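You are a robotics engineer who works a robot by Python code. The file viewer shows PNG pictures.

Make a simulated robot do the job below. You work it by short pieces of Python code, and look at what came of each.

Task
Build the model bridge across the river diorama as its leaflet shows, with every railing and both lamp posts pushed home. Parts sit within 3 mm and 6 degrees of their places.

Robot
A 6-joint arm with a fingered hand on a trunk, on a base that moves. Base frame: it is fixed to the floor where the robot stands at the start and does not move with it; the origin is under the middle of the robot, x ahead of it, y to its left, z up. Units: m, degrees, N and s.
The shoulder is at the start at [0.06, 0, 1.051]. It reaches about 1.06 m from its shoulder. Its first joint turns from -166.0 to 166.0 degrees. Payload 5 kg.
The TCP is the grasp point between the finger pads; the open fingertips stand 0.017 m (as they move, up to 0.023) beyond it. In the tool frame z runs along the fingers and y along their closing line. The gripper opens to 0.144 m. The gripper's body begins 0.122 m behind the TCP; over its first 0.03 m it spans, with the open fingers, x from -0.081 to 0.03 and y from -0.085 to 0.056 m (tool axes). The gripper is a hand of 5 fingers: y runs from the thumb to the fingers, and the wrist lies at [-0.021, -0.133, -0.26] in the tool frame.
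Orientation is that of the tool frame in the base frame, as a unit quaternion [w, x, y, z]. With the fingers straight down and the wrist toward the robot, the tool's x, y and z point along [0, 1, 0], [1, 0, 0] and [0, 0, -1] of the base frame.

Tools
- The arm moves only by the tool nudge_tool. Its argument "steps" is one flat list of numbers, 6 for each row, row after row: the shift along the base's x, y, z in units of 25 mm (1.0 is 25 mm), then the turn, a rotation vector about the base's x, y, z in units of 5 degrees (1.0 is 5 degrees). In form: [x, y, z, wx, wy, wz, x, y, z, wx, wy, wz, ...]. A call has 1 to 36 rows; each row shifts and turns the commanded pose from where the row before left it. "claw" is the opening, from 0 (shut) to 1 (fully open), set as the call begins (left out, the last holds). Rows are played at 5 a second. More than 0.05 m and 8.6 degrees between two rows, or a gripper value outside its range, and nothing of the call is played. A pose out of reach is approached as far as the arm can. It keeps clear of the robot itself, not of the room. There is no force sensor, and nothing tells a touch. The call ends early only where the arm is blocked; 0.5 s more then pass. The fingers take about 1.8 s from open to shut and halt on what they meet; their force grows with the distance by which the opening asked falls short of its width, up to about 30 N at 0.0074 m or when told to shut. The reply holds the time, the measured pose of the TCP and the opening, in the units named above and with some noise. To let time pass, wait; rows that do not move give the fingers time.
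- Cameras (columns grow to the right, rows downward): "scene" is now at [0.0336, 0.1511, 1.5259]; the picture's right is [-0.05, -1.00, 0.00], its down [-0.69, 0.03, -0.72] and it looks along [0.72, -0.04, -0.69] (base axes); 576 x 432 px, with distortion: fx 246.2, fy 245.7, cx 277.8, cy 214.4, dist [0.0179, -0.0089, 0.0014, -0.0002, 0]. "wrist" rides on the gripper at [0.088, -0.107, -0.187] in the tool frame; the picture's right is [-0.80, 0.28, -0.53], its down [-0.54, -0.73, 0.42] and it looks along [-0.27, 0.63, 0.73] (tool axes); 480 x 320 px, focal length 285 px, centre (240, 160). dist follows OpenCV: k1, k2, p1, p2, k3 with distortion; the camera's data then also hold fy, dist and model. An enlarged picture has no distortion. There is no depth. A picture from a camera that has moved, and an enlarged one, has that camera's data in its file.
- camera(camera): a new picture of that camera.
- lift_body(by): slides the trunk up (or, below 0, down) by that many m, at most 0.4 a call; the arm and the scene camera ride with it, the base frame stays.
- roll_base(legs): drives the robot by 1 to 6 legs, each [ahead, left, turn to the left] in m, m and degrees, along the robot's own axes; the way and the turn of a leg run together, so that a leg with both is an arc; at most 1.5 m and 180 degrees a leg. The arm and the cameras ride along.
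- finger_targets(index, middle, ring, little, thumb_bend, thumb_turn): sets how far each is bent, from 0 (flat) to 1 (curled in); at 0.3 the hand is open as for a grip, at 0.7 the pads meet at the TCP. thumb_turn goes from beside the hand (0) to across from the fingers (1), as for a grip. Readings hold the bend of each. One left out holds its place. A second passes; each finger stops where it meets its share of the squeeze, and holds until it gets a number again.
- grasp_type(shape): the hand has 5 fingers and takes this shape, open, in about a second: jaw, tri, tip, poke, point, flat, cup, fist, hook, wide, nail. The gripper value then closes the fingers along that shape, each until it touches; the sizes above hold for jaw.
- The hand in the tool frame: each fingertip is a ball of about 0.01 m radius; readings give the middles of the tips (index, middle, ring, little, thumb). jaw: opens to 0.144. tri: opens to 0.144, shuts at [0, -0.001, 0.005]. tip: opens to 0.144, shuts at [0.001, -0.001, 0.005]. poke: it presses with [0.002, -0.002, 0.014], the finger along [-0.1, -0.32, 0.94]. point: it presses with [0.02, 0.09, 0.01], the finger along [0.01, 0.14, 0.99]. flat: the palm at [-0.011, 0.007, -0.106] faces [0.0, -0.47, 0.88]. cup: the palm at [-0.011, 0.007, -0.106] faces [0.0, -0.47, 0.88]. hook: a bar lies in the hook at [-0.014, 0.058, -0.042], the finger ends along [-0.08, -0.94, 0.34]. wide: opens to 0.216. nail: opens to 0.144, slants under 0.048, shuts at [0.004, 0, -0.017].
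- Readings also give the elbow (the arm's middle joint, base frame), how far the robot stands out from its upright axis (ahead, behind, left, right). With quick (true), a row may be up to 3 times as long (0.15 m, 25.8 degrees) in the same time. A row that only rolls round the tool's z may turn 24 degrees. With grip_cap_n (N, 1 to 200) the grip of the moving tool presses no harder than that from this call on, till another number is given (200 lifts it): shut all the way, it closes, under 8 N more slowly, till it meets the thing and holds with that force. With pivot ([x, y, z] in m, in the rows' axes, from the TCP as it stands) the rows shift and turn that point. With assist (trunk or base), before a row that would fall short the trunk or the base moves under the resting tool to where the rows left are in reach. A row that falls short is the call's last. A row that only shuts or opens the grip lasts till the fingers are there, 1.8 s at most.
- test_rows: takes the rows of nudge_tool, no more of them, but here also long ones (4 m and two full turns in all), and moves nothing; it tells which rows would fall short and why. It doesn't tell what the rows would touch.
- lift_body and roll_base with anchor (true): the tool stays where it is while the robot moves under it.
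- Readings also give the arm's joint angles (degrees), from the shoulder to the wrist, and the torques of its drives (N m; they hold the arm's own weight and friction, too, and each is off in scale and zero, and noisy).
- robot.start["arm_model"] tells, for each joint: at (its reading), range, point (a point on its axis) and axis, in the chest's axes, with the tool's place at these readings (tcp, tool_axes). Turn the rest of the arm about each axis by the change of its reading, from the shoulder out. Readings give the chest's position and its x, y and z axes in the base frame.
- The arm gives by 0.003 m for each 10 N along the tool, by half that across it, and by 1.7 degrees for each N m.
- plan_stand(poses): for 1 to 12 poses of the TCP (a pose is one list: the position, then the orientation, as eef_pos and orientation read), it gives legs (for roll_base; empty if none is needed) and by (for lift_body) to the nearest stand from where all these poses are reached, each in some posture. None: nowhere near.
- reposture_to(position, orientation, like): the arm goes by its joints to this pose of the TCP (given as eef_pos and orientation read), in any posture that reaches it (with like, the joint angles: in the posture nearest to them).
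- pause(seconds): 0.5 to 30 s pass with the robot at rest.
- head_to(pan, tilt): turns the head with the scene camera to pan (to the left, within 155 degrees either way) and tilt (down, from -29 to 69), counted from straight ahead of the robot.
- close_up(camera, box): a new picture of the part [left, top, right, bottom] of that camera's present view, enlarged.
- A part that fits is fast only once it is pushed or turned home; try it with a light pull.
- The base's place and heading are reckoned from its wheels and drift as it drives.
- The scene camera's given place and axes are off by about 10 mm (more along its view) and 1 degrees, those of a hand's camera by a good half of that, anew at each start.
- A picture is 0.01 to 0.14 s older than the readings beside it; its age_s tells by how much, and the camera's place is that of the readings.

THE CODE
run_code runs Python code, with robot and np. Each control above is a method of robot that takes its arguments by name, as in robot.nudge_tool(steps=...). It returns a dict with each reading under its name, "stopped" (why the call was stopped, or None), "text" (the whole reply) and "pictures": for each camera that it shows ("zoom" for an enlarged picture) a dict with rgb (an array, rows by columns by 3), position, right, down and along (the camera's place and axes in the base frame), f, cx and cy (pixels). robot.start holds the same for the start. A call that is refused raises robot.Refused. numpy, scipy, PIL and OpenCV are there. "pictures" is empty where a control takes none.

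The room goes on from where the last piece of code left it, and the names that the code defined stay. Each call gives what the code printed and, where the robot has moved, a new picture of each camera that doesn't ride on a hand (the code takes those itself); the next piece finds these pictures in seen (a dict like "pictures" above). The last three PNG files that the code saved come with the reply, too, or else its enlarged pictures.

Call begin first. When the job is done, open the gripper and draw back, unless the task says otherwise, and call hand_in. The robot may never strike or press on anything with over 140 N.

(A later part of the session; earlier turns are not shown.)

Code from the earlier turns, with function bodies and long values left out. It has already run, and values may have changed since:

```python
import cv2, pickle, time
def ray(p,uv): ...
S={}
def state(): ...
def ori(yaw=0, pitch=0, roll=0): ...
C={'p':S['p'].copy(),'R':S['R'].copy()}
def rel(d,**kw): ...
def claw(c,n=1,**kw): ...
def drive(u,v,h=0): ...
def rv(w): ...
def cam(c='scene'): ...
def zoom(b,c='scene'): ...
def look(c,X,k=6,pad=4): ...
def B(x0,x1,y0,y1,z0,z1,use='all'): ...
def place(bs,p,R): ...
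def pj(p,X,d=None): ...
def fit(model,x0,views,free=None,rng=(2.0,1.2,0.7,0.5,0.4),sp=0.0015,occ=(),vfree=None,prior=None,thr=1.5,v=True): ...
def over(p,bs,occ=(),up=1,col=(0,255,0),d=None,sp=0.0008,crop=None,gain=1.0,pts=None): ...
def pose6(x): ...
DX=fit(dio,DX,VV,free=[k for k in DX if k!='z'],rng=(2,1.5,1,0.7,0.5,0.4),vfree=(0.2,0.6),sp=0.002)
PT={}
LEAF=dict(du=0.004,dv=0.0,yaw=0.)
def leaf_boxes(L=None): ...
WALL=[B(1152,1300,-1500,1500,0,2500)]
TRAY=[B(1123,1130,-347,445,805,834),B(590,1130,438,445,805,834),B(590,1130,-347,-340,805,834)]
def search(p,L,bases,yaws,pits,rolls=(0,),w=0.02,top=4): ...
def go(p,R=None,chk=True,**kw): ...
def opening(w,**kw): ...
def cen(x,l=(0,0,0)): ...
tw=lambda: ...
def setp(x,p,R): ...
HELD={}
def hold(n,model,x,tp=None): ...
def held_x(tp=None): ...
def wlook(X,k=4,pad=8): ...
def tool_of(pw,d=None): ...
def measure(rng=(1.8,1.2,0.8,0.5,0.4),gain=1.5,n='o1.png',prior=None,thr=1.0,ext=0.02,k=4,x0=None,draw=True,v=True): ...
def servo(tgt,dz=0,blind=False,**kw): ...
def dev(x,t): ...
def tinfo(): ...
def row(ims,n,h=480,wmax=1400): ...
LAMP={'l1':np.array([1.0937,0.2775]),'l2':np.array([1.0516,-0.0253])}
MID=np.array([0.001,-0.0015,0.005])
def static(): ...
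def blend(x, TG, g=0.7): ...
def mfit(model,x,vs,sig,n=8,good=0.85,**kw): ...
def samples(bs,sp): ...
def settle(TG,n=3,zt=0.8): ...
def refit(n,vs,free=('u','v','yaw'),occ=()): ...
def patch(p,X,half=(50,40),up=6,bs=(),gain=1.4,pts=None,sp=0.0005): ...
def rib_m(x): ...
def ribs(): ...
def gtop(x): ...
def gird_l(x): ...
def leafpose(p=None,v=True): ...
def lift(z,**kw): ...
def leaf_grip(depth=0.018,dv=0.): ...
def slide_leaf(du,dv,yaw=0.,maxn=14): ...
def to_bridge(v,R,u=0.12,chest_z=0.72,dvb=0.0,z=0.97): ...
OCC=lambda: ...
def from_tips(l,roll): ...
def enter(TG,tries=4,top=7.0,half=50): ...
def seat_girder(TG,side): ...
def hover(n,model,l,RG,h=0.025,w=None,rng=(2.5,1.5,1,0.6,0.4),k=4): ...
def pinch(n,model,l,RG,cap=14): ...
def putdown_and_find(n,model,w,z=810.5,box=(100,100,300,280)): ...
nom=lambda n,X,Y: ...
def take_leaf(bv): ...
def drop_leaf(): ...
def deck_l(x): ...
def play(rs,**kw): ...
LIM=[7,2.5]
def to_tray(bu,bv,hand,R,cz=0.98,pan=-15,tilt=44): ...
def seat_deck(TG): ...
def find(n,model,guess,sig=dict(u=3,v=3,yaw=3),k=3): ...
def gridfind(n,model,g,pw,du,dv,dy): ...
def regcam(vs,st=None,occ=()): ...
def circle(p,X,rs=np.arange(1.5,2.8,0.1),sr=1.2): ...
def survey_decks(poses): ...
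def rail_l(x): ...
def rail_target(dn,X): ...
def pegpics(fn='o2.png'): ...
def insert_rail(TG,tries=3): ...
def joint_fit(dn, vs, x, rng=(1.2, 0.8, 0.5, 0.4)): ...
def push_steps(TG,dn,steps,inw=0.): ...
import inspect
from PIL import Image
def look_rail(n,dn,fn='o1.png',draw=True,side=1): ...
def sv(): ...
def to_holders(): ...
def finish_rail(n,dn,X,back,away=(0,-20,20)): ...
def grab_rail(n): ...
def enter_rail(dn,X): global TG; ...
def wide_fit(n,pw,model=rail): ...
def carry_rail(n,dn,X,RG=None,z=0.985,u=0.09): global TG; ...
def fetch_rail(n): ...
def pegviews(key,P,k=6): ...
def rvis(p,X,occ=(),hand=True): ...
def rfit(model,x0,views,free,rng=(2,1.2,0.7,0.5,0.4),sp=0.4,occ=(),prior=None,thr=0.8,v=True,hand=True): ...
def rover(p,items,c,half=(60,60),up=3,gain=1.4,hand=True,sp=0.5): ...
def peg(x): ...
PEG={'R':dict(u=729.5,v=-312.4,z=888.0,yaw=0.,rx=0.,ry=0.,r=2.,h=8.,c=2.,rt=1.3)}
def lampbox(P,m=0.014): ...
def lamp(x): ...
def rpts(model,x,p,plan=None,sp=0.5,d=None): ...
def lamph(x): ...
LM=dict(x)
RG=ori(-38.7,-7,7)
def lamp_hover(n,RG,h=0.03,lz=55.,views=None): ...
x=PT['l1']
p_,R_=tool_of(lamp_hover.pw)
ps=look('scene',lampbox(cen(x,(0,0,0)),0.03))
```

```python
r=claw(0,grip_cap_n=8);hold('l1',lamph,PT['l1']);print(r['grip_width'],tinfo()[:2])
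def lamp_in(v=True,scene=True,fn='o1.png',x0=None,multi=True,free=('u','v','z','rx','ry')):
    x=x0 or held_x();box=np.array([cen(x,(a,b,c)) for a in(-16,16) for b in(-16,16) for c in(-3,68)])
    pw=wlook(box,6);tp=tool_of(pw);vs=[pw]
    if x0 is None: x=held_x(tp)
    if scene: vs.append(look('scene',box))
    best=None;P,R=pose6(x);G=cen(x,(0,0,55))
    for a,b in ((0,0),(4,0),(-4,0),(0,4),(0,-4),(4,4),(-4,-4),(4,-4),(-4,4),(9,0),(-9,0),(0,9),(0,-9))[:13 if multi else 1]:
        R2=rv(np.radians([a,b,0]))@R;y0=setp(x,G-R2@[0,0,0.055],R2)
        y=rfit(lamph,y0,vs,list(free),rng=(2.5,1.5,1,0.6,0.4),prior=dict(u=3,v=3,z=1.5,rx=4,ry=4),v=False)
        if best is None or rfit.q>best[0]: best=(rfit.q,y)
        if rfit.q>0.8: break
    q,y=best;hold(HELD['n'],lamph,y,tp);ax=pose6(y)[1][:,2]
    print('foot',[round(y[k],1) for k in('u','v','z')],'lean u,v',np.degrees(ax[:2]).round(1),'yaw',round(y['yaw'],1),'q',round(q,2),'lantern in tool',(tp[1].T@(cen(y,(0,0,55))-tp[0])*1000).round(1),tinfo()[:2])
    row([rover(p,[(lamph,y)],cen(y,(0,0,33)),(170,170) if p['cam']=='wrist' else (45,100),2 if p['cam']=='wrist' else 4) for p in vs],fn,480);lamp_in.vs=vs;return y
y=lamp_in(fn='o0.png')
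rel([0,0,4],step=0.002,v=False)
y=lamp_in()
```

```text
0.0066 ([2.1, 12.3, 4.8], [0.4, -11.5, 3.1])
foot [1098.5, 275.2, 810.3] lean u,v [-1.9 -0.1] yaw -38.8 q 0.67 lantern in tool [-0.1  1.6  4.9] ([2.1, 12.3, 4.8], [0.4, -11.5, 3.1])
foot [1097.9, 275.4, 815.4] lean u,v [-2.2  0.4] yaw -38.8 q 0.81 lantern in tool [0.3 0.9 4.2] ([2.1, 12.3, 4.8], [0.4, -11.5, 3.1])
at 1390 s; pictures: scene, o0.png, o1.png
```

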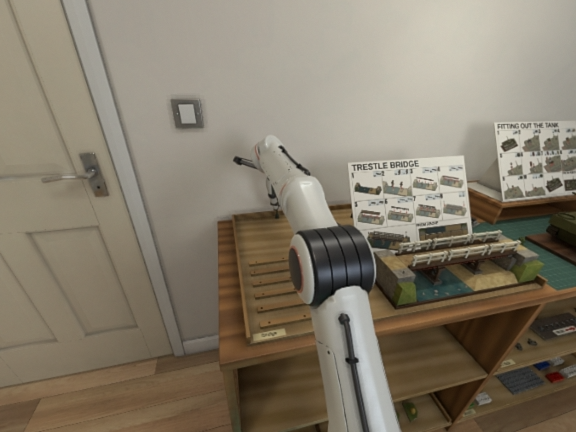

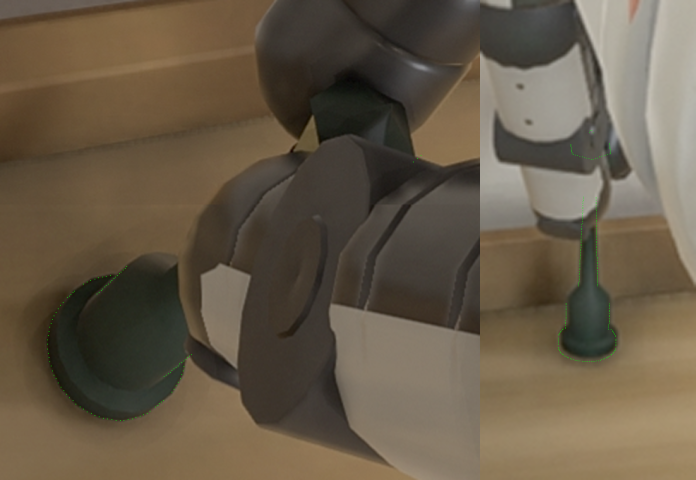

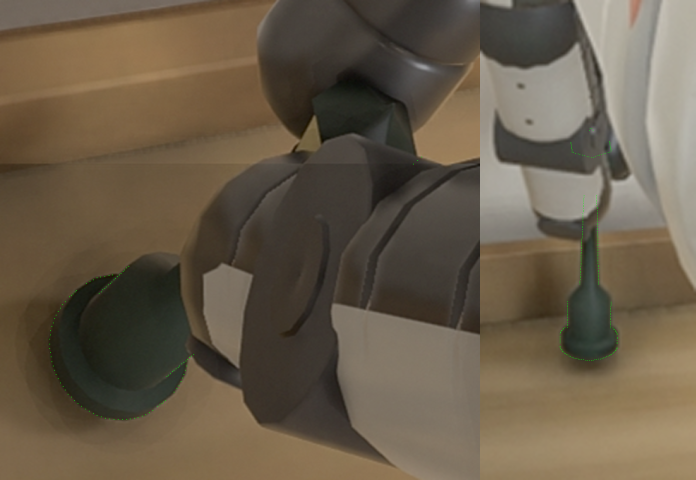

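```python
rel([0,0,25],step=0.005,v=False);rel([-60,10,40],step=0.01,v=False)
RG=ori(0,-7,7)
go([0.86,0.33,1.0],RG,step=0.012,astep=2.5)
y=lamp_in()
```

```text
at [0.8604 0.3306 1.0015] err [-1.2  0.7 -1.7] [ 0.1 -0.1  0.2] w 0.0066 q [6.8, -5.0, 0.0, 88.7, -4.0, 62.7, -25.6]
foot [863.4, 332.4, 943.0] lean u,v [-5.4  1.2] yaw 0.1 q 0.81 lantern in tool [ 2.6 -2.5  3. ] ([2.1, 12.3, 4.8], [0.4, -11.5, 3.1])
at 1397 s; pictures: scene, o1.png
```

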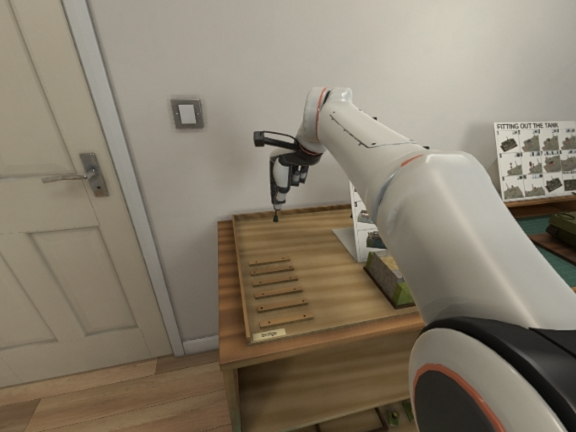

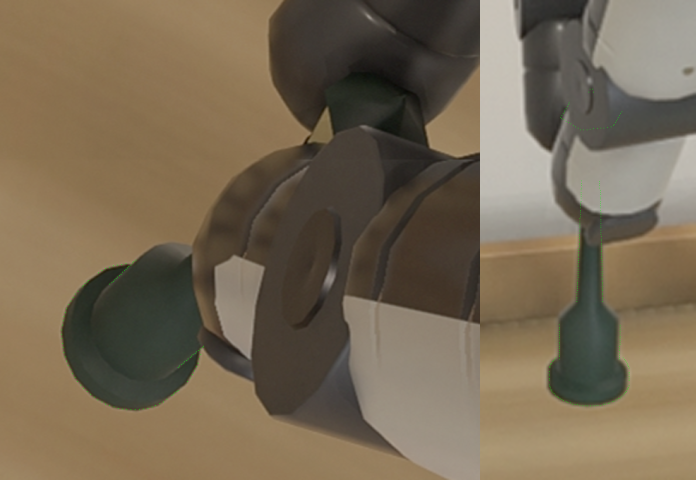

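```python
pw=lamp_in.vs[0]
im=rover(pw,[(lamph,y)],cen(y,(0,0,62)),(60,60),6,gain=2.0,hand=False,sp=0.3);im0=rover(pw,[],cen(y,(0,0,62)),(60,60),6,gain=2.0)
row([im0,im],'o1.png',600);print(pj(pw,np.array([cen(y,(0,0,62))])),im.shape)
```

```text
[[345.973  224.7608]] (720, 720, 3)
at 1397 s; pictures: o1.png
```

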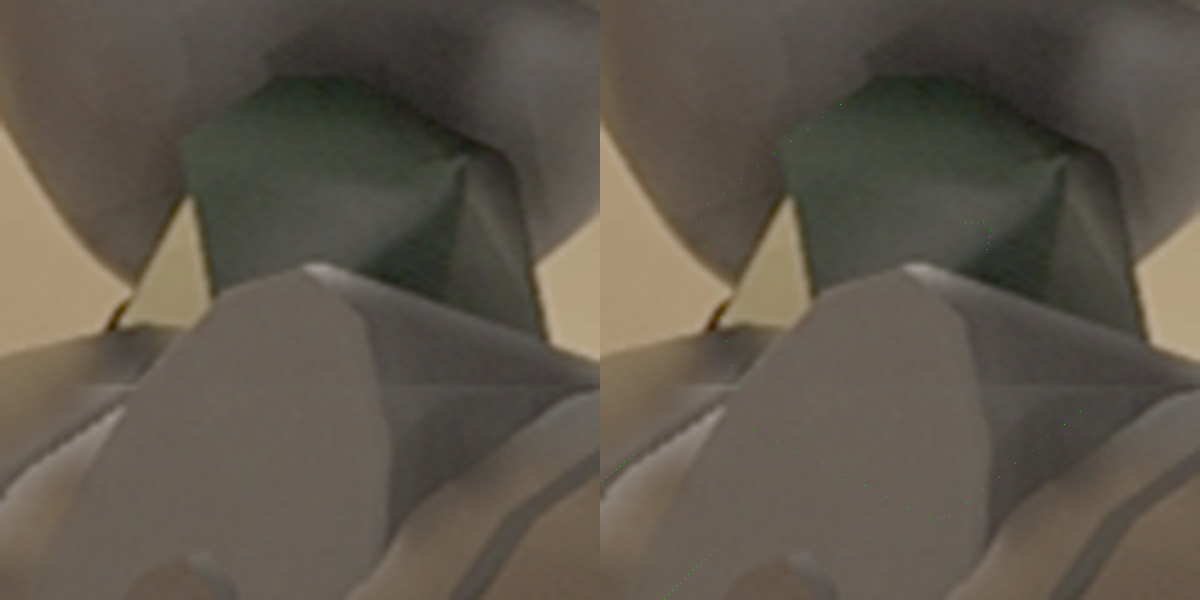

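```python
src=inspect.getsource(rfit)
src=src.replace("v=True,hand=True):","v=True,hand=True,pc=()):")
src=src.replace("for o in obs])\n        w0=np.concatenate([o[5] for o in obs]);sc=np.concatenate([np.full(len(o[5]),max(0.6,o[6]/3)) for o in obs])",
 "for o in obs]+[pj(p_,np.array([cen(xx,l_(xx))]))[0]-u_ for p_,l_,u_,w_ in pc])\n        w0=np.concatenate([o[5] for o in obs]+[[w_,w_] for *_,w_ in pc]);sc=np.concatenate([np.full(len(o[5]),max(0.6,o[6]/3)) for o in obs]+[[100,100] for _ in pc])")
assert src.count('pc')>=4
exec(src)
HEAD={}
vtx=lambda a:(lambda x:(x['rr']*np.cos(np.radians(a)),x['rr']*np.sin(np.radians(a)),x['zr']))
apex=lambda x:(0,0,x['z5'])
def set_head(p,pts):
    c=np.round(np.mean([u for _,u in pts],0)).astype(int)
    HEAD.update(pts=[(l,np.array(u)-c) for l,u in pts],T=cv2.GaussianBlur(p['rgb'][c[1]-14:c[1]+20,c[0]-46:c[0]+36].astype(np.float32),(0,0),0.8),c=(c-[p['cx'],p['cy']])/p['f'])
def head_pc(p,w=3):
    c=np.round(HEAD['c']*p['f']+[p['cx'],p['cy']]).astype(int);m=25
    im=cv2.GaussianBlur(p['rgb'].astype(np.float32),(0,0),0.8)[c[1]-14-m:c[1]+20+m,c[0]-46-m:c[0]+36+m];r=cv2.matchTemplate(im,HEAD['T'],cv2.TM_CCOEFF_NORMED);j,i=np.unravel_index(r.argmax(),r.shape)
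    head_pc.info=(int(i-m),int(j-m),round(float(r.max()),2));c=c+[i-m,j-m]
    return [(p,l,c+u,w) for l,u in HEAD['pts']]
for a in range(30,390,60): print(a,pj(pw,np.array([cen(y,vtx(a)(y))]))[0].round(1))
```

```text
30 [335.2 184.2]
90 [305.3 206.6]
150 [314.3 249.6]
210 [353.8 269.1]
270 [383.2 245.5]
330 [373.5 203.5]
at 1397 s; pictures: none, as the robot has not moved
```

```python
set_head(pw,[(apex,(379.6,196.4)),(vtx(90),(322,193.6)),(vtx(330),(388.4,197))])
def lampfit(x,vs,rng=(2.5,1.5,1,0.6,0.4),occ=(),prior=None):
    return rfit(lamph,x,vs,['u','v','z','rx','ry','yaw'],rng=rng,prior=prior or dict(u=3,v=3,z=1.5,rx=5,ry=5,yaw=8),v=False,pc=head_pc(vs[0]),occ=occ)
def linfo(y,pw):
    tp=tool_of(pw);ax=pose6(y)[1][:,2]
    print('foot',[round(y[k],1) for k in('u','v','z')],'lean u,v',np.degrees(ax[:2]).round(1),'yaw',round(y['yaw'],1),'q',round(rfit.q,2),'lantern in tool',(tp[1].T@(cen(y,(0,0,55))-tp[0])*1000).round(1),head_pc.info)
for vs in ([pw],lamp_in.vs):
    y2=lampfit(y,vs);linfo(y2,pw)
hold('l1',lamph,y2,tool_of(pw))
row([rover(pw,[(lamph,y2)],cen(y2,(0,0,62)),(60,60),6,gain=2.0,hand=False,sp=0.3),rover(pw,[(lamph,y2)],cen(y2,(0,0,5)),(70,70),5,gain=2.0,sp=0.3)],'o0.png',480)
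go([0.82,0.33,1.03],RG,v=False);drive(0.07,0.30)
to_bridge(0.067,RG,u=0.06,z=1.0)
```

```text
foot [863.5, 332.3, 942.5] lean u,v [-2.8 -0.4] yaw -3.8 q 0.97 lantern in tool [1.  0.1 3.5] (0, 0, 1.0)
foot [863.2, 332.5, 943.0] lean u,v [-2.9 -0.3] yaw -3.8 q 0.72 lantern in tool [ 1.3 -0.2  2.9] (0, 0, 1.0)
base [ 0.0693  0.3011 -0.3456] None tcp [0.6631 0.3006 1.0313]
base [ 0.0601  0.0642 -0.3456] None tcp [0.6887 0.0647 0.9995]
chest z 0.7198 tcp [0.6891 0.0656 1.0008]
{'u': '687.20±0.28', 'v': '-123.56±0.08', 'yaw': '-0.28±0.10'} n 600 inl 0.63
at 1407 s; pictures: scene, o0.png
```

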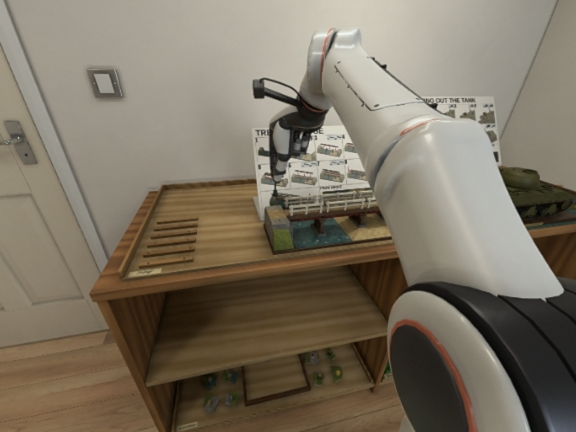

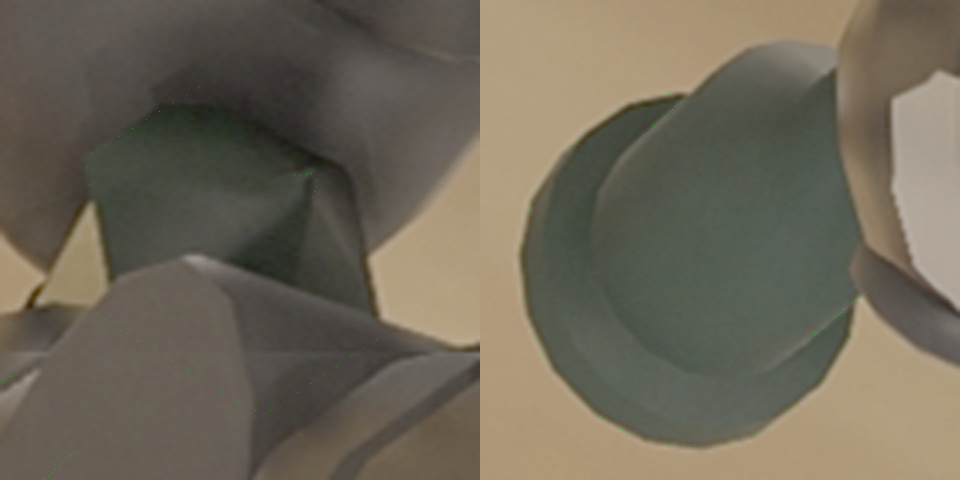

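```python
go([0.69,-0.04,1.02],RG,step=0.012,v=False)
w=cam('wrist');Image.fromarray(over(w,[],up=2,gain=1.2)).save('o1.png')
```

```text
at 1410 s; pictures: scene, o1.png
```

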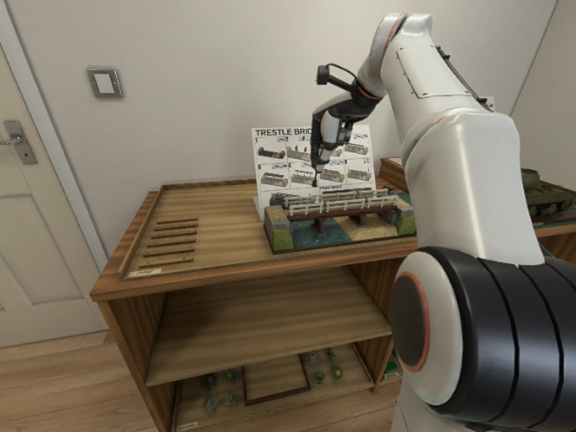

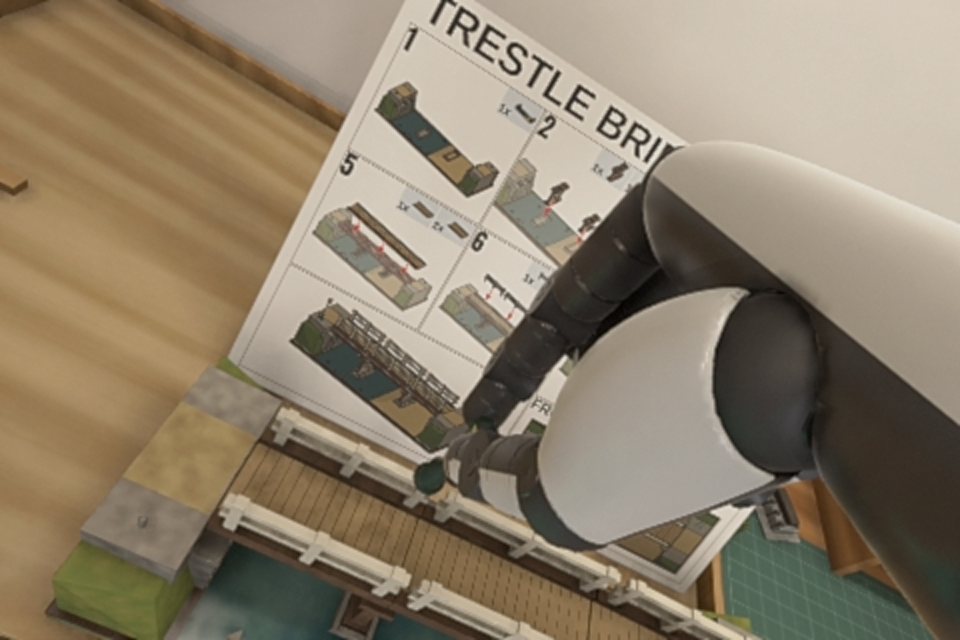

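```python
go([0.715,-0.165,1.015],RG,step=0.014,v=False)
w=cam('wrist');Image.fromarray(over(w,[],up=2,gain=1.2)).save('o1.png')
```

```text
at 1412 s; pictures: scene, o1.png
```

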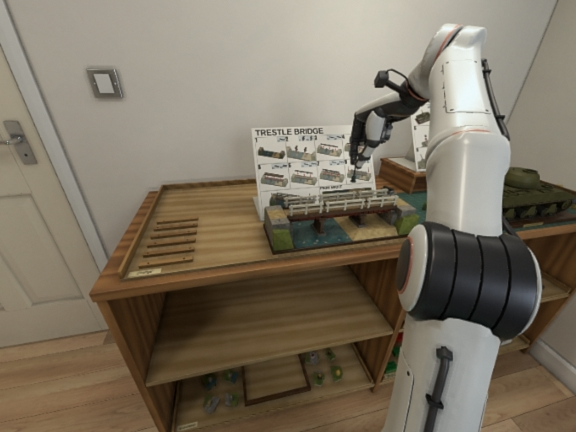

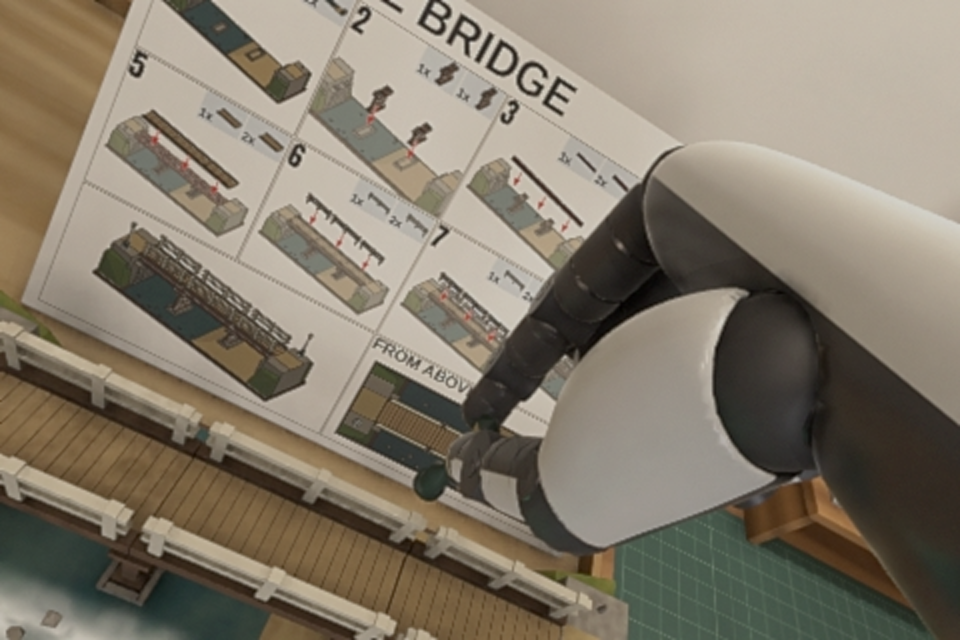

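```python
ims=[zoom([140,185,220,238.3],'wrist') for i in range(4)];z=ims[0];avg=np.mean([i['rgb'].astype(np.float32) for i in ims],0)
b=leaf_boxes()[0];nrm=b['R'][:,0];P0=b['c']-nrm*0.002
o,d=ray(z,np.array([(178.5-140)*6,(211-185)*6]));Xc=o+d*((P0-o)@nrm)/(d@nrm)
ey=-b['R'][:,1];ez=b['R'][:,2];g=np.arange(-14,14,0.04)/1000
X=Xc+g[None,:,None]*ey-g[:,None,None]*ez;uv=pj(z,X.reshape(-1,3)).reshape(len(g),len(g),2).astype(np.float32)
im=cv2.remap(avg,uv[...,0],uv[...,1],cv2.INTER_CUBIC);im=np.clip((im-im.min())/(np.percentile(im,99)-im.min())*255,0,255).astype(np.uint8)
row([avg.astype(np.uint8),im],'o1.png',520)
```

```text
at 1412 s; pictures: o1.png
```

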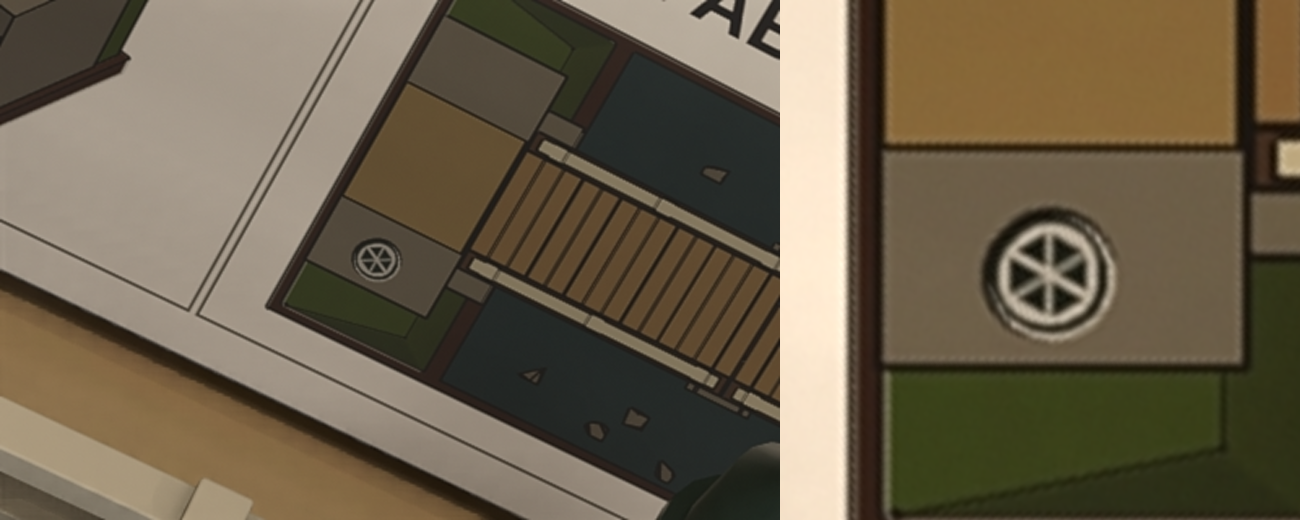

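```python
go([0.66,0.06,1.015],RG,step=0.014,v=False)
y=held_x();pw=wlook(lampbox(cen(y,(0,0,0)),0.016),6);y=lampfit(held_x(tool_of(pw)),[pw]);linfo(y,pw);hold('l1',lamph,y,tool_of(pw))
def lamp_target(key): return dict(u=PEG[key]['u'],v=PEG[key]['v'],z=888.6,yaw=-30.,rx=0.,ry=0.)
TG=lamp_target('L')
servo(TG,55,blind=True,step=0.008,astep=2.5,v=False);servo(TG,30,blind=True,step=0.005)
def lmeasure(key,fn='o1.png',fitpeg=False,rng=(1.5,1,0.6,0.4),v=True):
    x=held_x();P=cen(PEG[key],(0,0,0));s=np.sign(-0.123-P[1])
    X=np.r_[lampbox(cen(x,(0,0,0)),0.016),[P+[a,b,0] for a in(-0.02,0.02) for b in(-0.025,0.025)]]
    pw=wlook(X,6,pad=14);ps=look('scene',np.r_[X,X+[0,0.05*s,0]]);regcam([pw,ps],occ=lamp_occ(x));q0=fit.q;D=fit.DV.copy()
    y=lampfit(held_x(tool_of(pw)),[pw,ps],rng=rng)
    hold(HELD['n'],lamph,y,tool_of(pw));measure.x=y;measure.c=(C['p'].copy(),C['R'].copy());measure.vs=(pw,ps);ql=rfit.q;info=head_pc.info
    if fitpeg:
        g=rfit(peg,PEG[key],[pw,ps],['u','v'],rng=(1.2,0.7,0.5,0.4),occ=lamp_occ(y),v=False);print('  peg here',dev(g,PEG[key]),round(rfit.q,2));lmeasure.peg=g
    d=dev(y,TG);ax=np.degrees(pose6(y)[1][:2,2]);lmeasure.lean=ax
    if v: print({k:d[k] for k in('u','v','z','yaw')},'lean',ax.round(1),'q',round(ql,2),'cam q',round(q0,2),info,'give',((tool_of(pw)[0]-C['p'])*1000).round(1),S['r']['joint torques'][1::2])
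    it=[(lamph,y),(peg,PEG[key])]
    row([rover(pw,it,cen(y,(0,0,-3)),(110,110),3),rover(ps,it,cen(y,(0,0,5)),(50,70),5)],fn,520);return y
def lamp_occ(x): return place([B(-6,6,-6,6,0,16),B(-7.5,7.5,-7.5,7.5,0,3),B(-2.5,2.5,-2.5,2.5,16,50)],*pose6(x))
y=lmeasure('L',fitpeg=True)
```

```text
foot [661.1, 60.5, 957.0] lean u,v [-0.6  0.2] yaw -3.9 q 0.94 lantern in tool [ 0.8 -0.1  2.9] (3, -1, 0.97)
at [0.6478 0.0644 0.9769] err [-0.5  3.2 -0.1] [-0.3  0.1  0.1] w 0.0063 q [-4.4, -10.9, 0.0, 86.4, -38.2, 75.1, 13.7]
  peg here {'u': -0.31, 'v': 0.01, 'z': 0.0, 'yaw': 0.0, 'ry': 0.0, 'rx': 0.0} 0.92
{'u': 3.09, 'v': -1.45, 'z': 28.03, 'yaw': -0.09} lean [-1.3  0. ] q 0.75 cam q 0.84 (0, 1, 0.8) give [ 1.9 -2.4 -1. ] [-20.42, -16.02, -3.02]
at 1420 s; pictures: scene, o1.png
```

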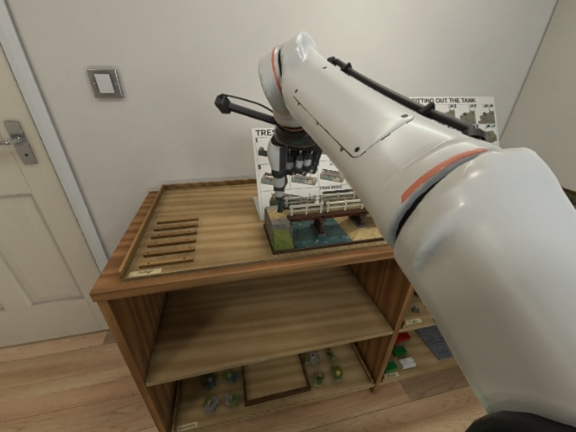

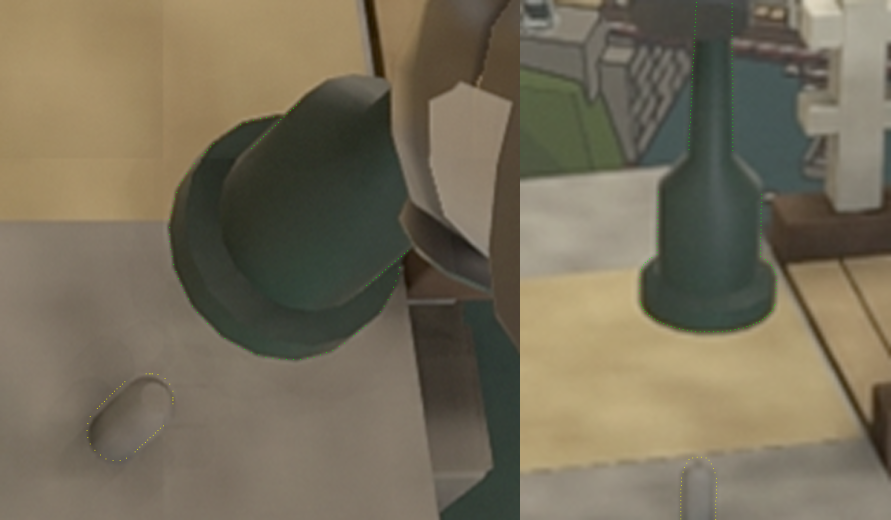

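```python
def lstep(key,dz,g=0.8,**kw):
    servo(blend(measure.x,TG,g),dz,step=0.003,v=False);return lmeasure(key,**kw)
lstep('L',20,g=1.0,fitpeg=True);lstep('L',16,fitpeg=True,fn='o0.png');y=lstep('L',11,fitpeg=True)
```

```text
peg here {'u': -0.42, 'v': 0.11, 'z': 0.0, 'yaw': 0.0, 'ry': 0.0, 'rx': 0.0} 0.92
{'u': 0.18, 'v': 0.08, 'z': 20.97, 'yaw': -0.06} lean [-0.1 -0.1] q 0.77 cam q 0.85 (0, 0, 0.79) give [ 2.1 -2.6 -0.6] [-20.17, -16.64, -2.75]
  peg here {'u': -0.41, 'v': 0.12, 'z': 0.0, 'yaw': 0.0, 'ry': 0.0, 'rx': 0.0} 0.94
{'u': -0.42, 'v': -0.35, 'z': 15.16, 'yaw': -0.07} lean [-0.1 -0.1] q 0.74 cam q 0.85 (0, 1, 0.79) give [ 1.6 -2.9 -1.1] [-21.27, -16.11, -2.84]
  peg here {'u': 2.61, 'v': -0.54, 'z': 0.0, 'yaw': 0.0, 'ry': 0.0, 'rx': 0.0} 0.81
{'u': 0.51, 'v': -0.34, 'z': 11.25, 'yaw': 0.25} lean [0.  0.2] q 0.74 cam q 0.84 (0, 1, 0.78) give [ 2.1 -2.8 -0.4] [-21.6, -15.93, -2.85]
at 1423 s; pictures: scene, o0.png, o1.png
```

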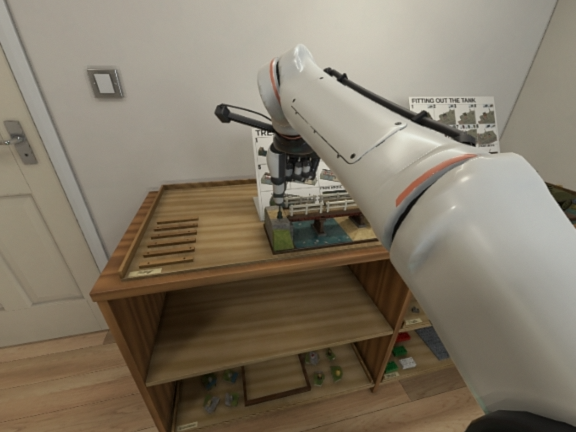

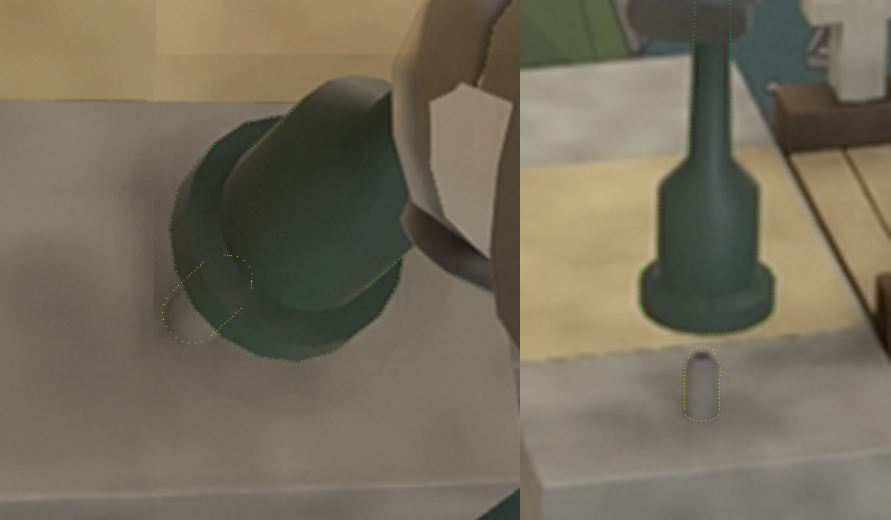

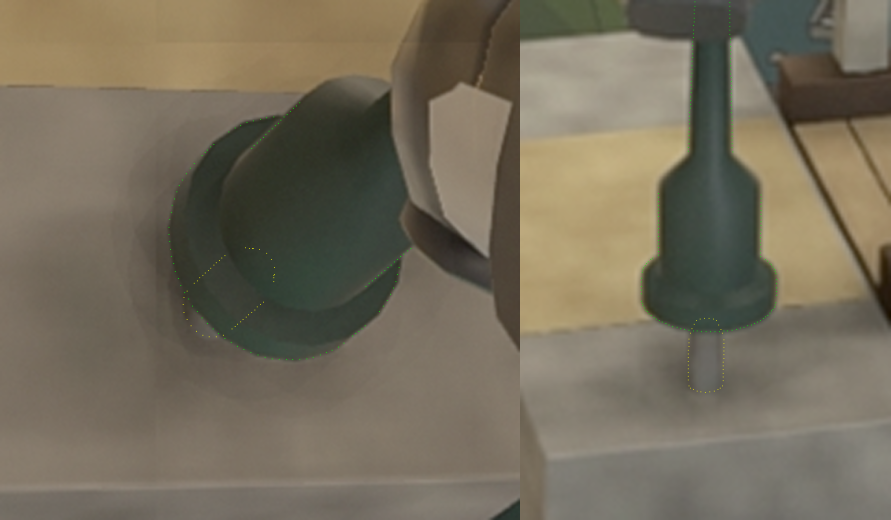

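```python
PEG['L'].update(u=PEG['L']['u']-0.4,v=PEG['L']['v']+0.1);TG=lamp_target('L')
def lalign(key,dz=10.,tol=0.4):
    for i in range(7):
        d=dev(measure.x,TG)
        if np.hypot(d['u'],d['v'])<tol and d['z']<dz+0.8: return True
        lstep(key,dz,g=0.7)
    return False
if lalign('L'):
    for dz in (2.5,2):
        rel([0,0,-dz],v=False,step=0.0015);y=lmeasure('L')
```

```text
{'u': 0.16, 'v': -0.01, 'z': 9.98, 'yaw': -0.13} lean [-0.  -0.1] q 0.74 cam q 0.85 (0, 1, 0.79) give [ 2.  -3.  -0.8] [-21.58, -15.49, -2.86]
{'u': -0.19, 'v': -0.01, 'z': 8.0, 'yaw': -0.11} lean [ 0.  -0.2] q 0.73 cam q 0.85 (0, 1, 0.8) give [ 1.7 -3.  -0.2] [-20.49, -16.11, -2.98]
{'u': -0.34, 'v': 0.05, 'z': 5.96, 'yaw': -0.1} lean [-0.  -0.1] q 0.75 cam q 0.85 (0, 1, 0.79) give [ 1.5 -3.  -0.4] [-20.72, -15.87, -2.96]
at 1425 s; pictures: scene, o1.png
```

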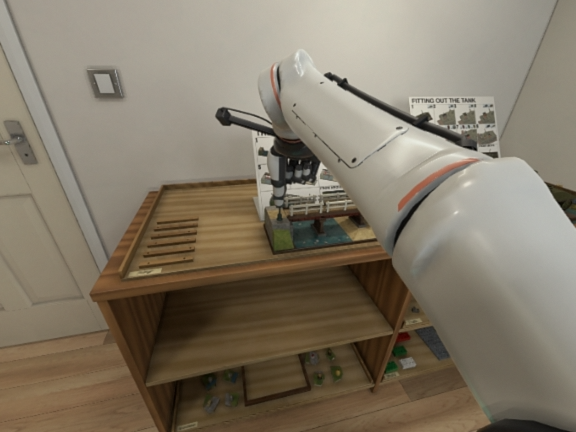

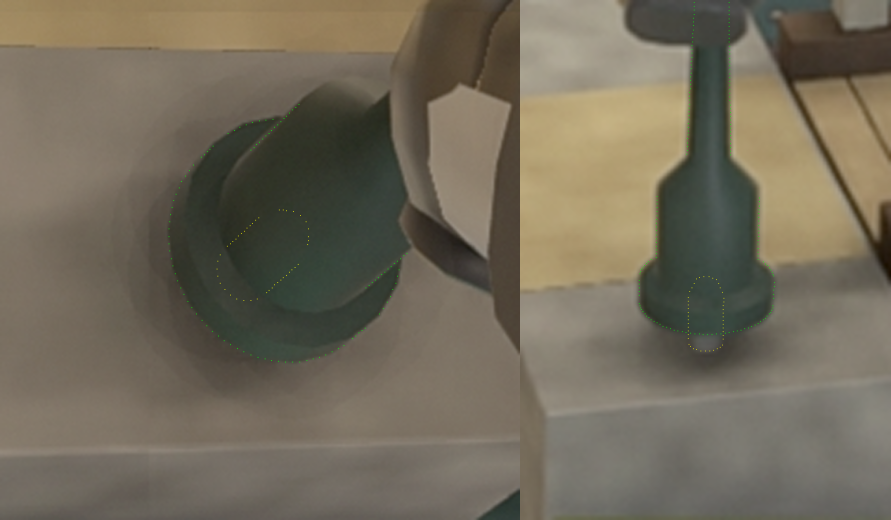

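```python
for dz in (1.5,1.5,1.5,1.2,1.0):
    rel([0.1,0,-dz],v=False,step=0.0015);y=lmeasure('L')
```

```text
{'u': 0.14, 'v': -0.11, 'z': 4.96, 'yaw': -0.08} lean [-0.  -0.3] q 0.74 cam q 0.84 (0, 1, 0.78) give [ 2.1 -3.5 -0. ] [-21.41, -16.42, -2.84]
{'u': 0.17, 'v': 0.21, 'z': 3.18, 'yaw': -0.12} lean [ 0.3 -0.1] q 0.74 cam q 0.84 (0, 0, 0.79) give [ 2.1 -2.7 -0.1] [-20.24, -16.47, -2.95]
{'u': -0.28, 'v': 0.11, 'z': 2.86, 'yaw': -0.1} lean [ 0.  -0.2] q 0.74 cam q 0.84 (0, 0, 0.79) give [ 1.3 -3.1  0.9] [-20.49, -15.45, -2.81]
{'u': -0.4, 'v': 0.21, 'z': 0.54, 'yaw': -0.11} lean [-0.2 -0.1] q 0.75 cam q 0.85 (-1, 1, 0.79) give [ 0.8 -2.8  0.1] [-21.36, -16.1, -2.95]
{'u': -0.04, 'v': 0.06, 'z': 0.34, 'yaw': -0.15} lean [-0.3  0. ] q 0.72 cam q 0.85 (1, 1, 0.81) give [ 1.  -2.6  0.7] [-19.41, -16.52, -2.62]
at 1428 s; pictures: scene, o1.png
```

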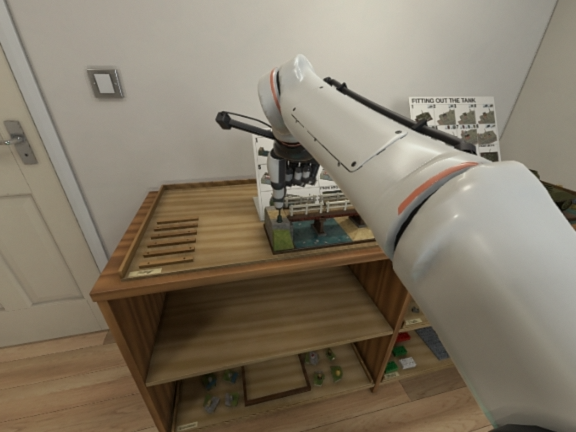

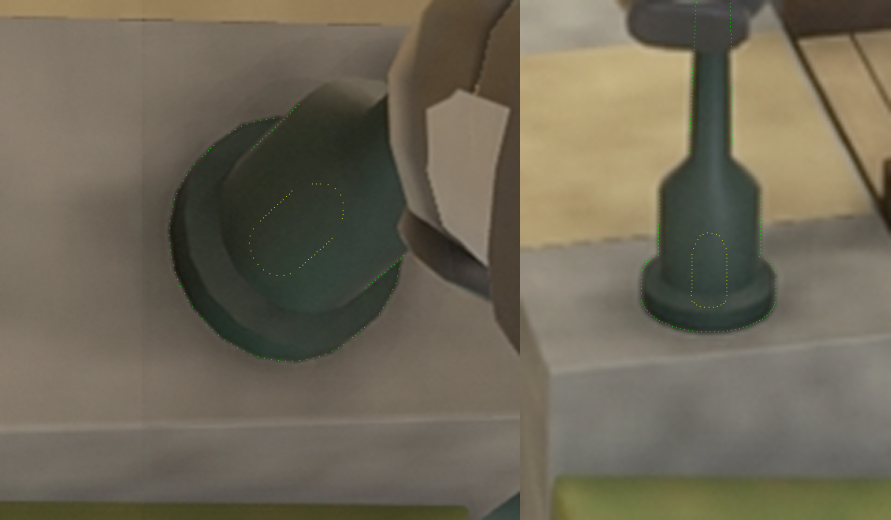

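```python
r=claw(0,grip_cap_n=18);print(tinfo()[:2]);y=lmeasure('L')
for dz in (1.3,1.3,1.3):
    rel([-0.2*dz,0.1*dz,-dz],v=False,step=0.0015);y=lmeasure('L')
```

```text
([3.3, 10.6, 5.1], [-0.4, -10.5, 4.9])
{'u': 0.3, 'v': -0.07, 'z': 0.17, 'yaw': -0.09} lean [-0.1  0.2] q 0.76 cam q 0.84 (-1, -3, 0.74) give [ 1.3 -3.1  0.2] [-20.29, -16.14, -2.74]
{'u': -0.04, 'v': 0.06, 'z': 0.41, 'yaw': -0.1} lean [-0.5  0.2] q 0.76 cam q 0.85 (0, -3, 0.73) give [ 0.8 -3.1  1.3] [-19.05, -13.8, -2.55]
{'u': -0.09, 'v': 0.09, 'z': 0.44, 'yaw': -0.09} lean [-0.4  0.2] q 0.76 cam q 0.85 (1, -4, 0.73) give [ 1.1 -3.2  2.3] [-17.35, -13.61, -2.24]
{'u': -0.08, 'v': 0.09, 'z': 0.43, 'yaw': -0.07} lean [-0.4  0.2] q 0.76 cam q 0.86 (2, -6, 0.74) give [ 1.3 -3.4  3.4] [-15.71, -13.0, -1.99]
at 1430 s; pictures: scene, o1.png
```

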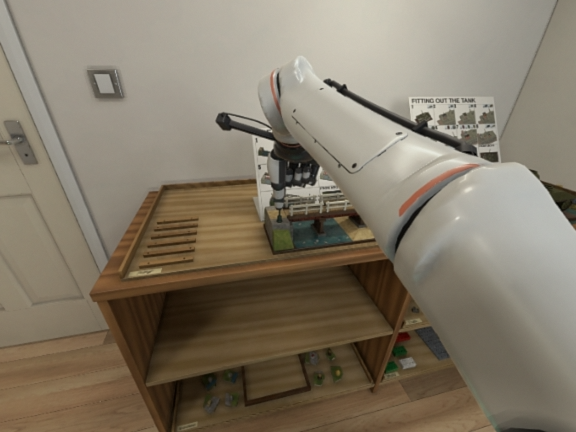

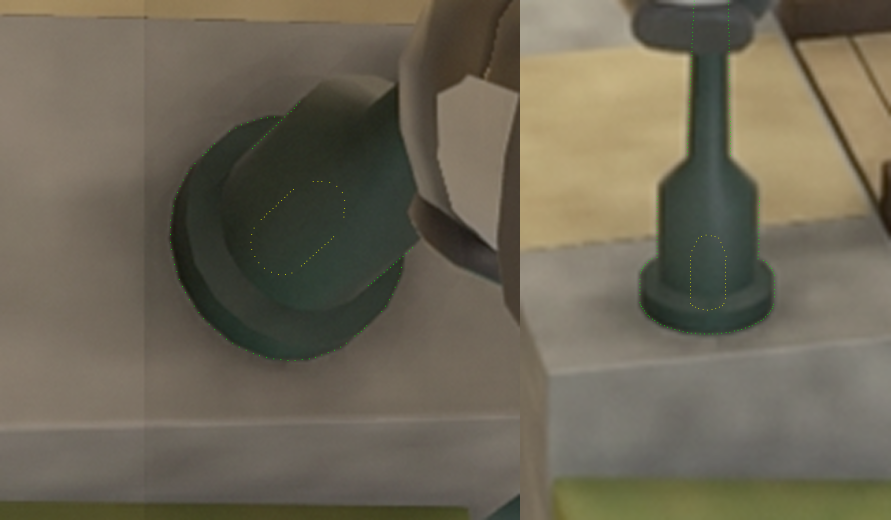

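```python
print(DX);LIM[0]=10
r=claw(0,grip_cap_n=28)
for dz in (1.3,1.3):
    rel([-0.2*dz,0.1*dz,-dz],v=False,step=0.0015);y=lmeasure('L')
print(tinfo()[:2])
rel([1.3,-0.65,6.0],v=False,step=0.0015);r=claw(0,grip_cap_n=12);y=lmeasure('L')
for dz in (1.2,1.2):
    rel([0,0,dz],v=False,step=0.0015);y=lmeasure('L')
LIM[0]=7
```

```text
{'u': 688.7, 'v': -122.9, 'z': 810.0, 'yaw': 0.0, 'Xa': 51.9537359296956, 'Ya': 165.11033736559014, 'Yb': 211.38396401012088, 'za': 78.13914924803865, 'Xl': 37.975831435085844, 'Yl': 150.23263558495412, 'zl': 59.7584165418623, 'Ys': 62.03704798781176, 'sx': 29.27042570618434, 'sy': 9.28374239379892, 't': 3.16585645713693, 'z1': 16.77840245610608, 'z2': 30.346141681443186}
{'u': -0.1, 'v': 0.1, 'z': 0.45, 'yaw': -0.05} lean [-0.7  0.2] q 0.76 cam q 0.85 (6, -6, 0.69) give [ 1.5 -3.3  4.1] [-13.6, -12.45, -1.47]
{'u': -0.03, 'v': 0.08, 'z': 0.37, 'yaw': 0.0} lean [-1.1  0.2] q 0.76 cam q 0.86 (6, -8, 0.7) give [ 1.3 -3.5  4.8] [-13.63, -10.31, -0.82]
([3.3, 10.6, 5.1], [-0.1, -9.7, 3.2])
{'u': -0.2, 'v': 0.15, 'z': 0.5, 'yaw': 0.01} lean [-0.6 -0.2] q 0.73 cam q 0.84 (1, -3, 0.68) give [ 0.4 -3.3  0.4] [-18.54, -15.77, -2.48]
{'u': -0.16, 'v': 0.15, 'z': 0.47, 'yaw': -0.07} lean [-0.3  0.1] q 0.74 cam q 0.85 (-1, 0, 0.74) give [ 1.  -2.9 -0.2] [-20.32, -16.63, -3.2]
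{'u': -0.17, 'v': 0.16, 'z': 0.5, 'yaw': -0.13} lean [-0.2  0.1] q 0.74 cam q 0.84 (-1, 2, 0.74) give [ 1.2 -2.8 -1.1] [-22.05, -17.84, -3.61]
at 1435 s; pictures: scene, o1.png
```

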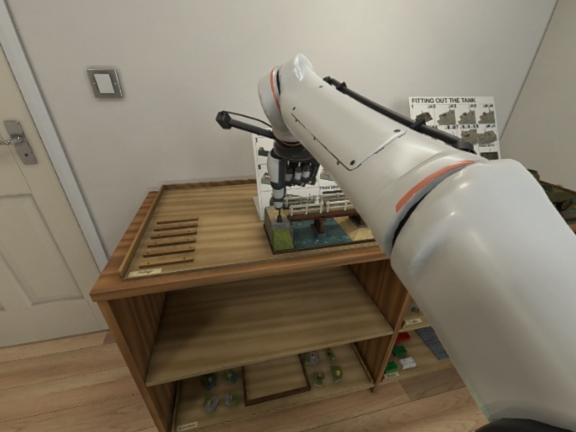

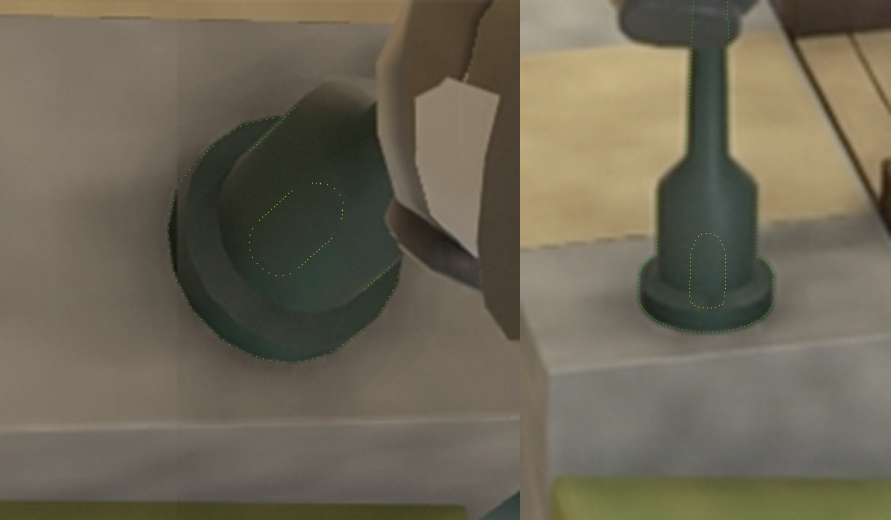

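```python
rel([0,0,-1.6],v=False,step=0.0015);y=lmeasure('L')
opening(0.024);print(tinfo()[:2])
PT['l1']=dict(y)
rel([0,0,12],step=0.003,v=False);rel([0,0,20],step=0.006,v=False)
LAMP['l1']=np.array([y['u'],y['v']])/1000
def obstacles():
    o=leaf_boxes()+WALL+TRAY+[B(636,741,42,89,810,895),B(636,741,-335,-288,810,895)]
    for n,(u,v) in LAMP.items():
        z=PT[n]['z'] if n in PT else 810;o=o+[B(u*1000-7,u*1000+7,v*1000-7,v*1000+7,z,z+68)]
    return o
def lcheck(n,key,fn='o1.png'):
    x=PT[n];P=cen(PEG[key],(0,0,0));s=np.sign(-0.123-P[1]);X=np.r_[lampbox(cen(x,(0,0,0)),0.016),[P+[a,b,0] for a in(-0.02,0.02) for b in(-0.025,0.025)]]
    pw=wlook(X,6,pad=14);ps=look('scene',np.r_[X,X+[0,0.05*s,0]]);regcam([pw,ps],occ=lamp_occ(x))
    y=rfit(lamph,x,[pw,ps],['u','v','z','rx','ry','yaw'],rng=(1.5,1,0.6,0.4),v=False);print(dev(y,lamp_target(key)),round(rfit.q,2))
    row([rover(pw,[(lamph,y)],cen(y,(0,0,30)),(190,190),2),rover(ps,[(lamph,y)],cen(y,(0,0,33)),(50,110),4)],fn,520);return y
rel([25,-10,0],step=0.006,v=False)
PT['l1']=lcheck('l1','L')
```

```text
{'u': -0.1, 'v': 0.12, 'z': 0.45, 'yaw': -0.13} lean [-0.5  0.3] q 0.74 cam q 0.85 (-1, 1, 0.72) give [ 0.9 -2.8  0.3] [-22.34, -16.8, -3.37]
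([0.0, 22.1, 6.5], [-0.6, -23.6, 4.2])
{'u': -0.0, 'v': 0.1, 'z': 0.65, 'yaw': 0.73, 'ry': -0.01, 'rx': 0.15} 0.95
at 1441 s; pictures: scene, o1.png
```

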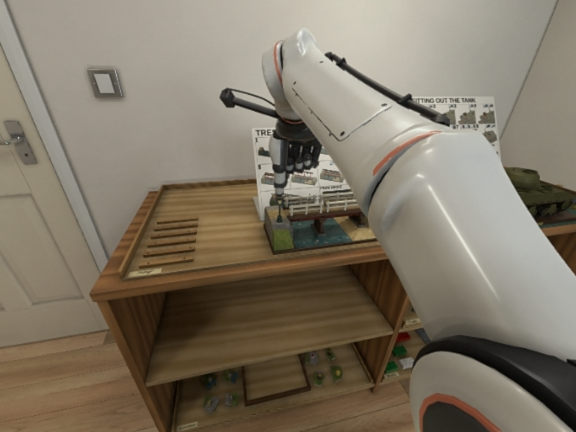

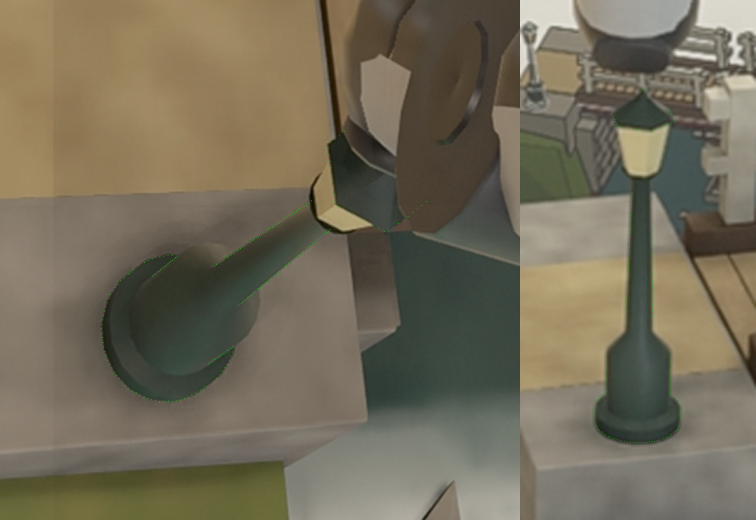

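```python
del LAMP['l1']
RG=ori(-30,-4,5)
q=lamp_hover('l1',RG,h=0.03)
q=lamp_hover('l1',RG,h=0.012)
q=lamp_hover('l1',RG,h=0.0)
x=PT['l1'];p_,R_=tool_of(lamp_hover.pw);print('lantern in tool',(R_.T@(cen(x,(0,0,55))-p_)*1000).round(1))
```

```text
hover {'u': -0.35, 'v': 0.59, 'z': 0.0, 'yaw': -0.5, 'ry': 0.0, 'rx': 0.0} 0.9 ([0.0, 22.1, 6.5], [-0.6, -23.6, 4.2])
hover {'u': -0.54, 'v': -0.41, 'z': 0.0, 'yaw': 0.65, 'ry': 0.0, 'rx': 0.0} 0.87 ([0.0, 22.1, 6.5], [-0.6, -23.6, 4.2])
hover {'u': 0.12, 'v': 0.33, 'z': 0.0, 'yaw': 0.13, 'ry': 0.0, 'rx': 0.0} 0.85 ([0.0, 22.1, 6.5], [-0.6, -23.6, 4.2])
lantern in tool [ 1.1 -1.3  4.9]
at 1444 s; pictures: scene, o0.png
```

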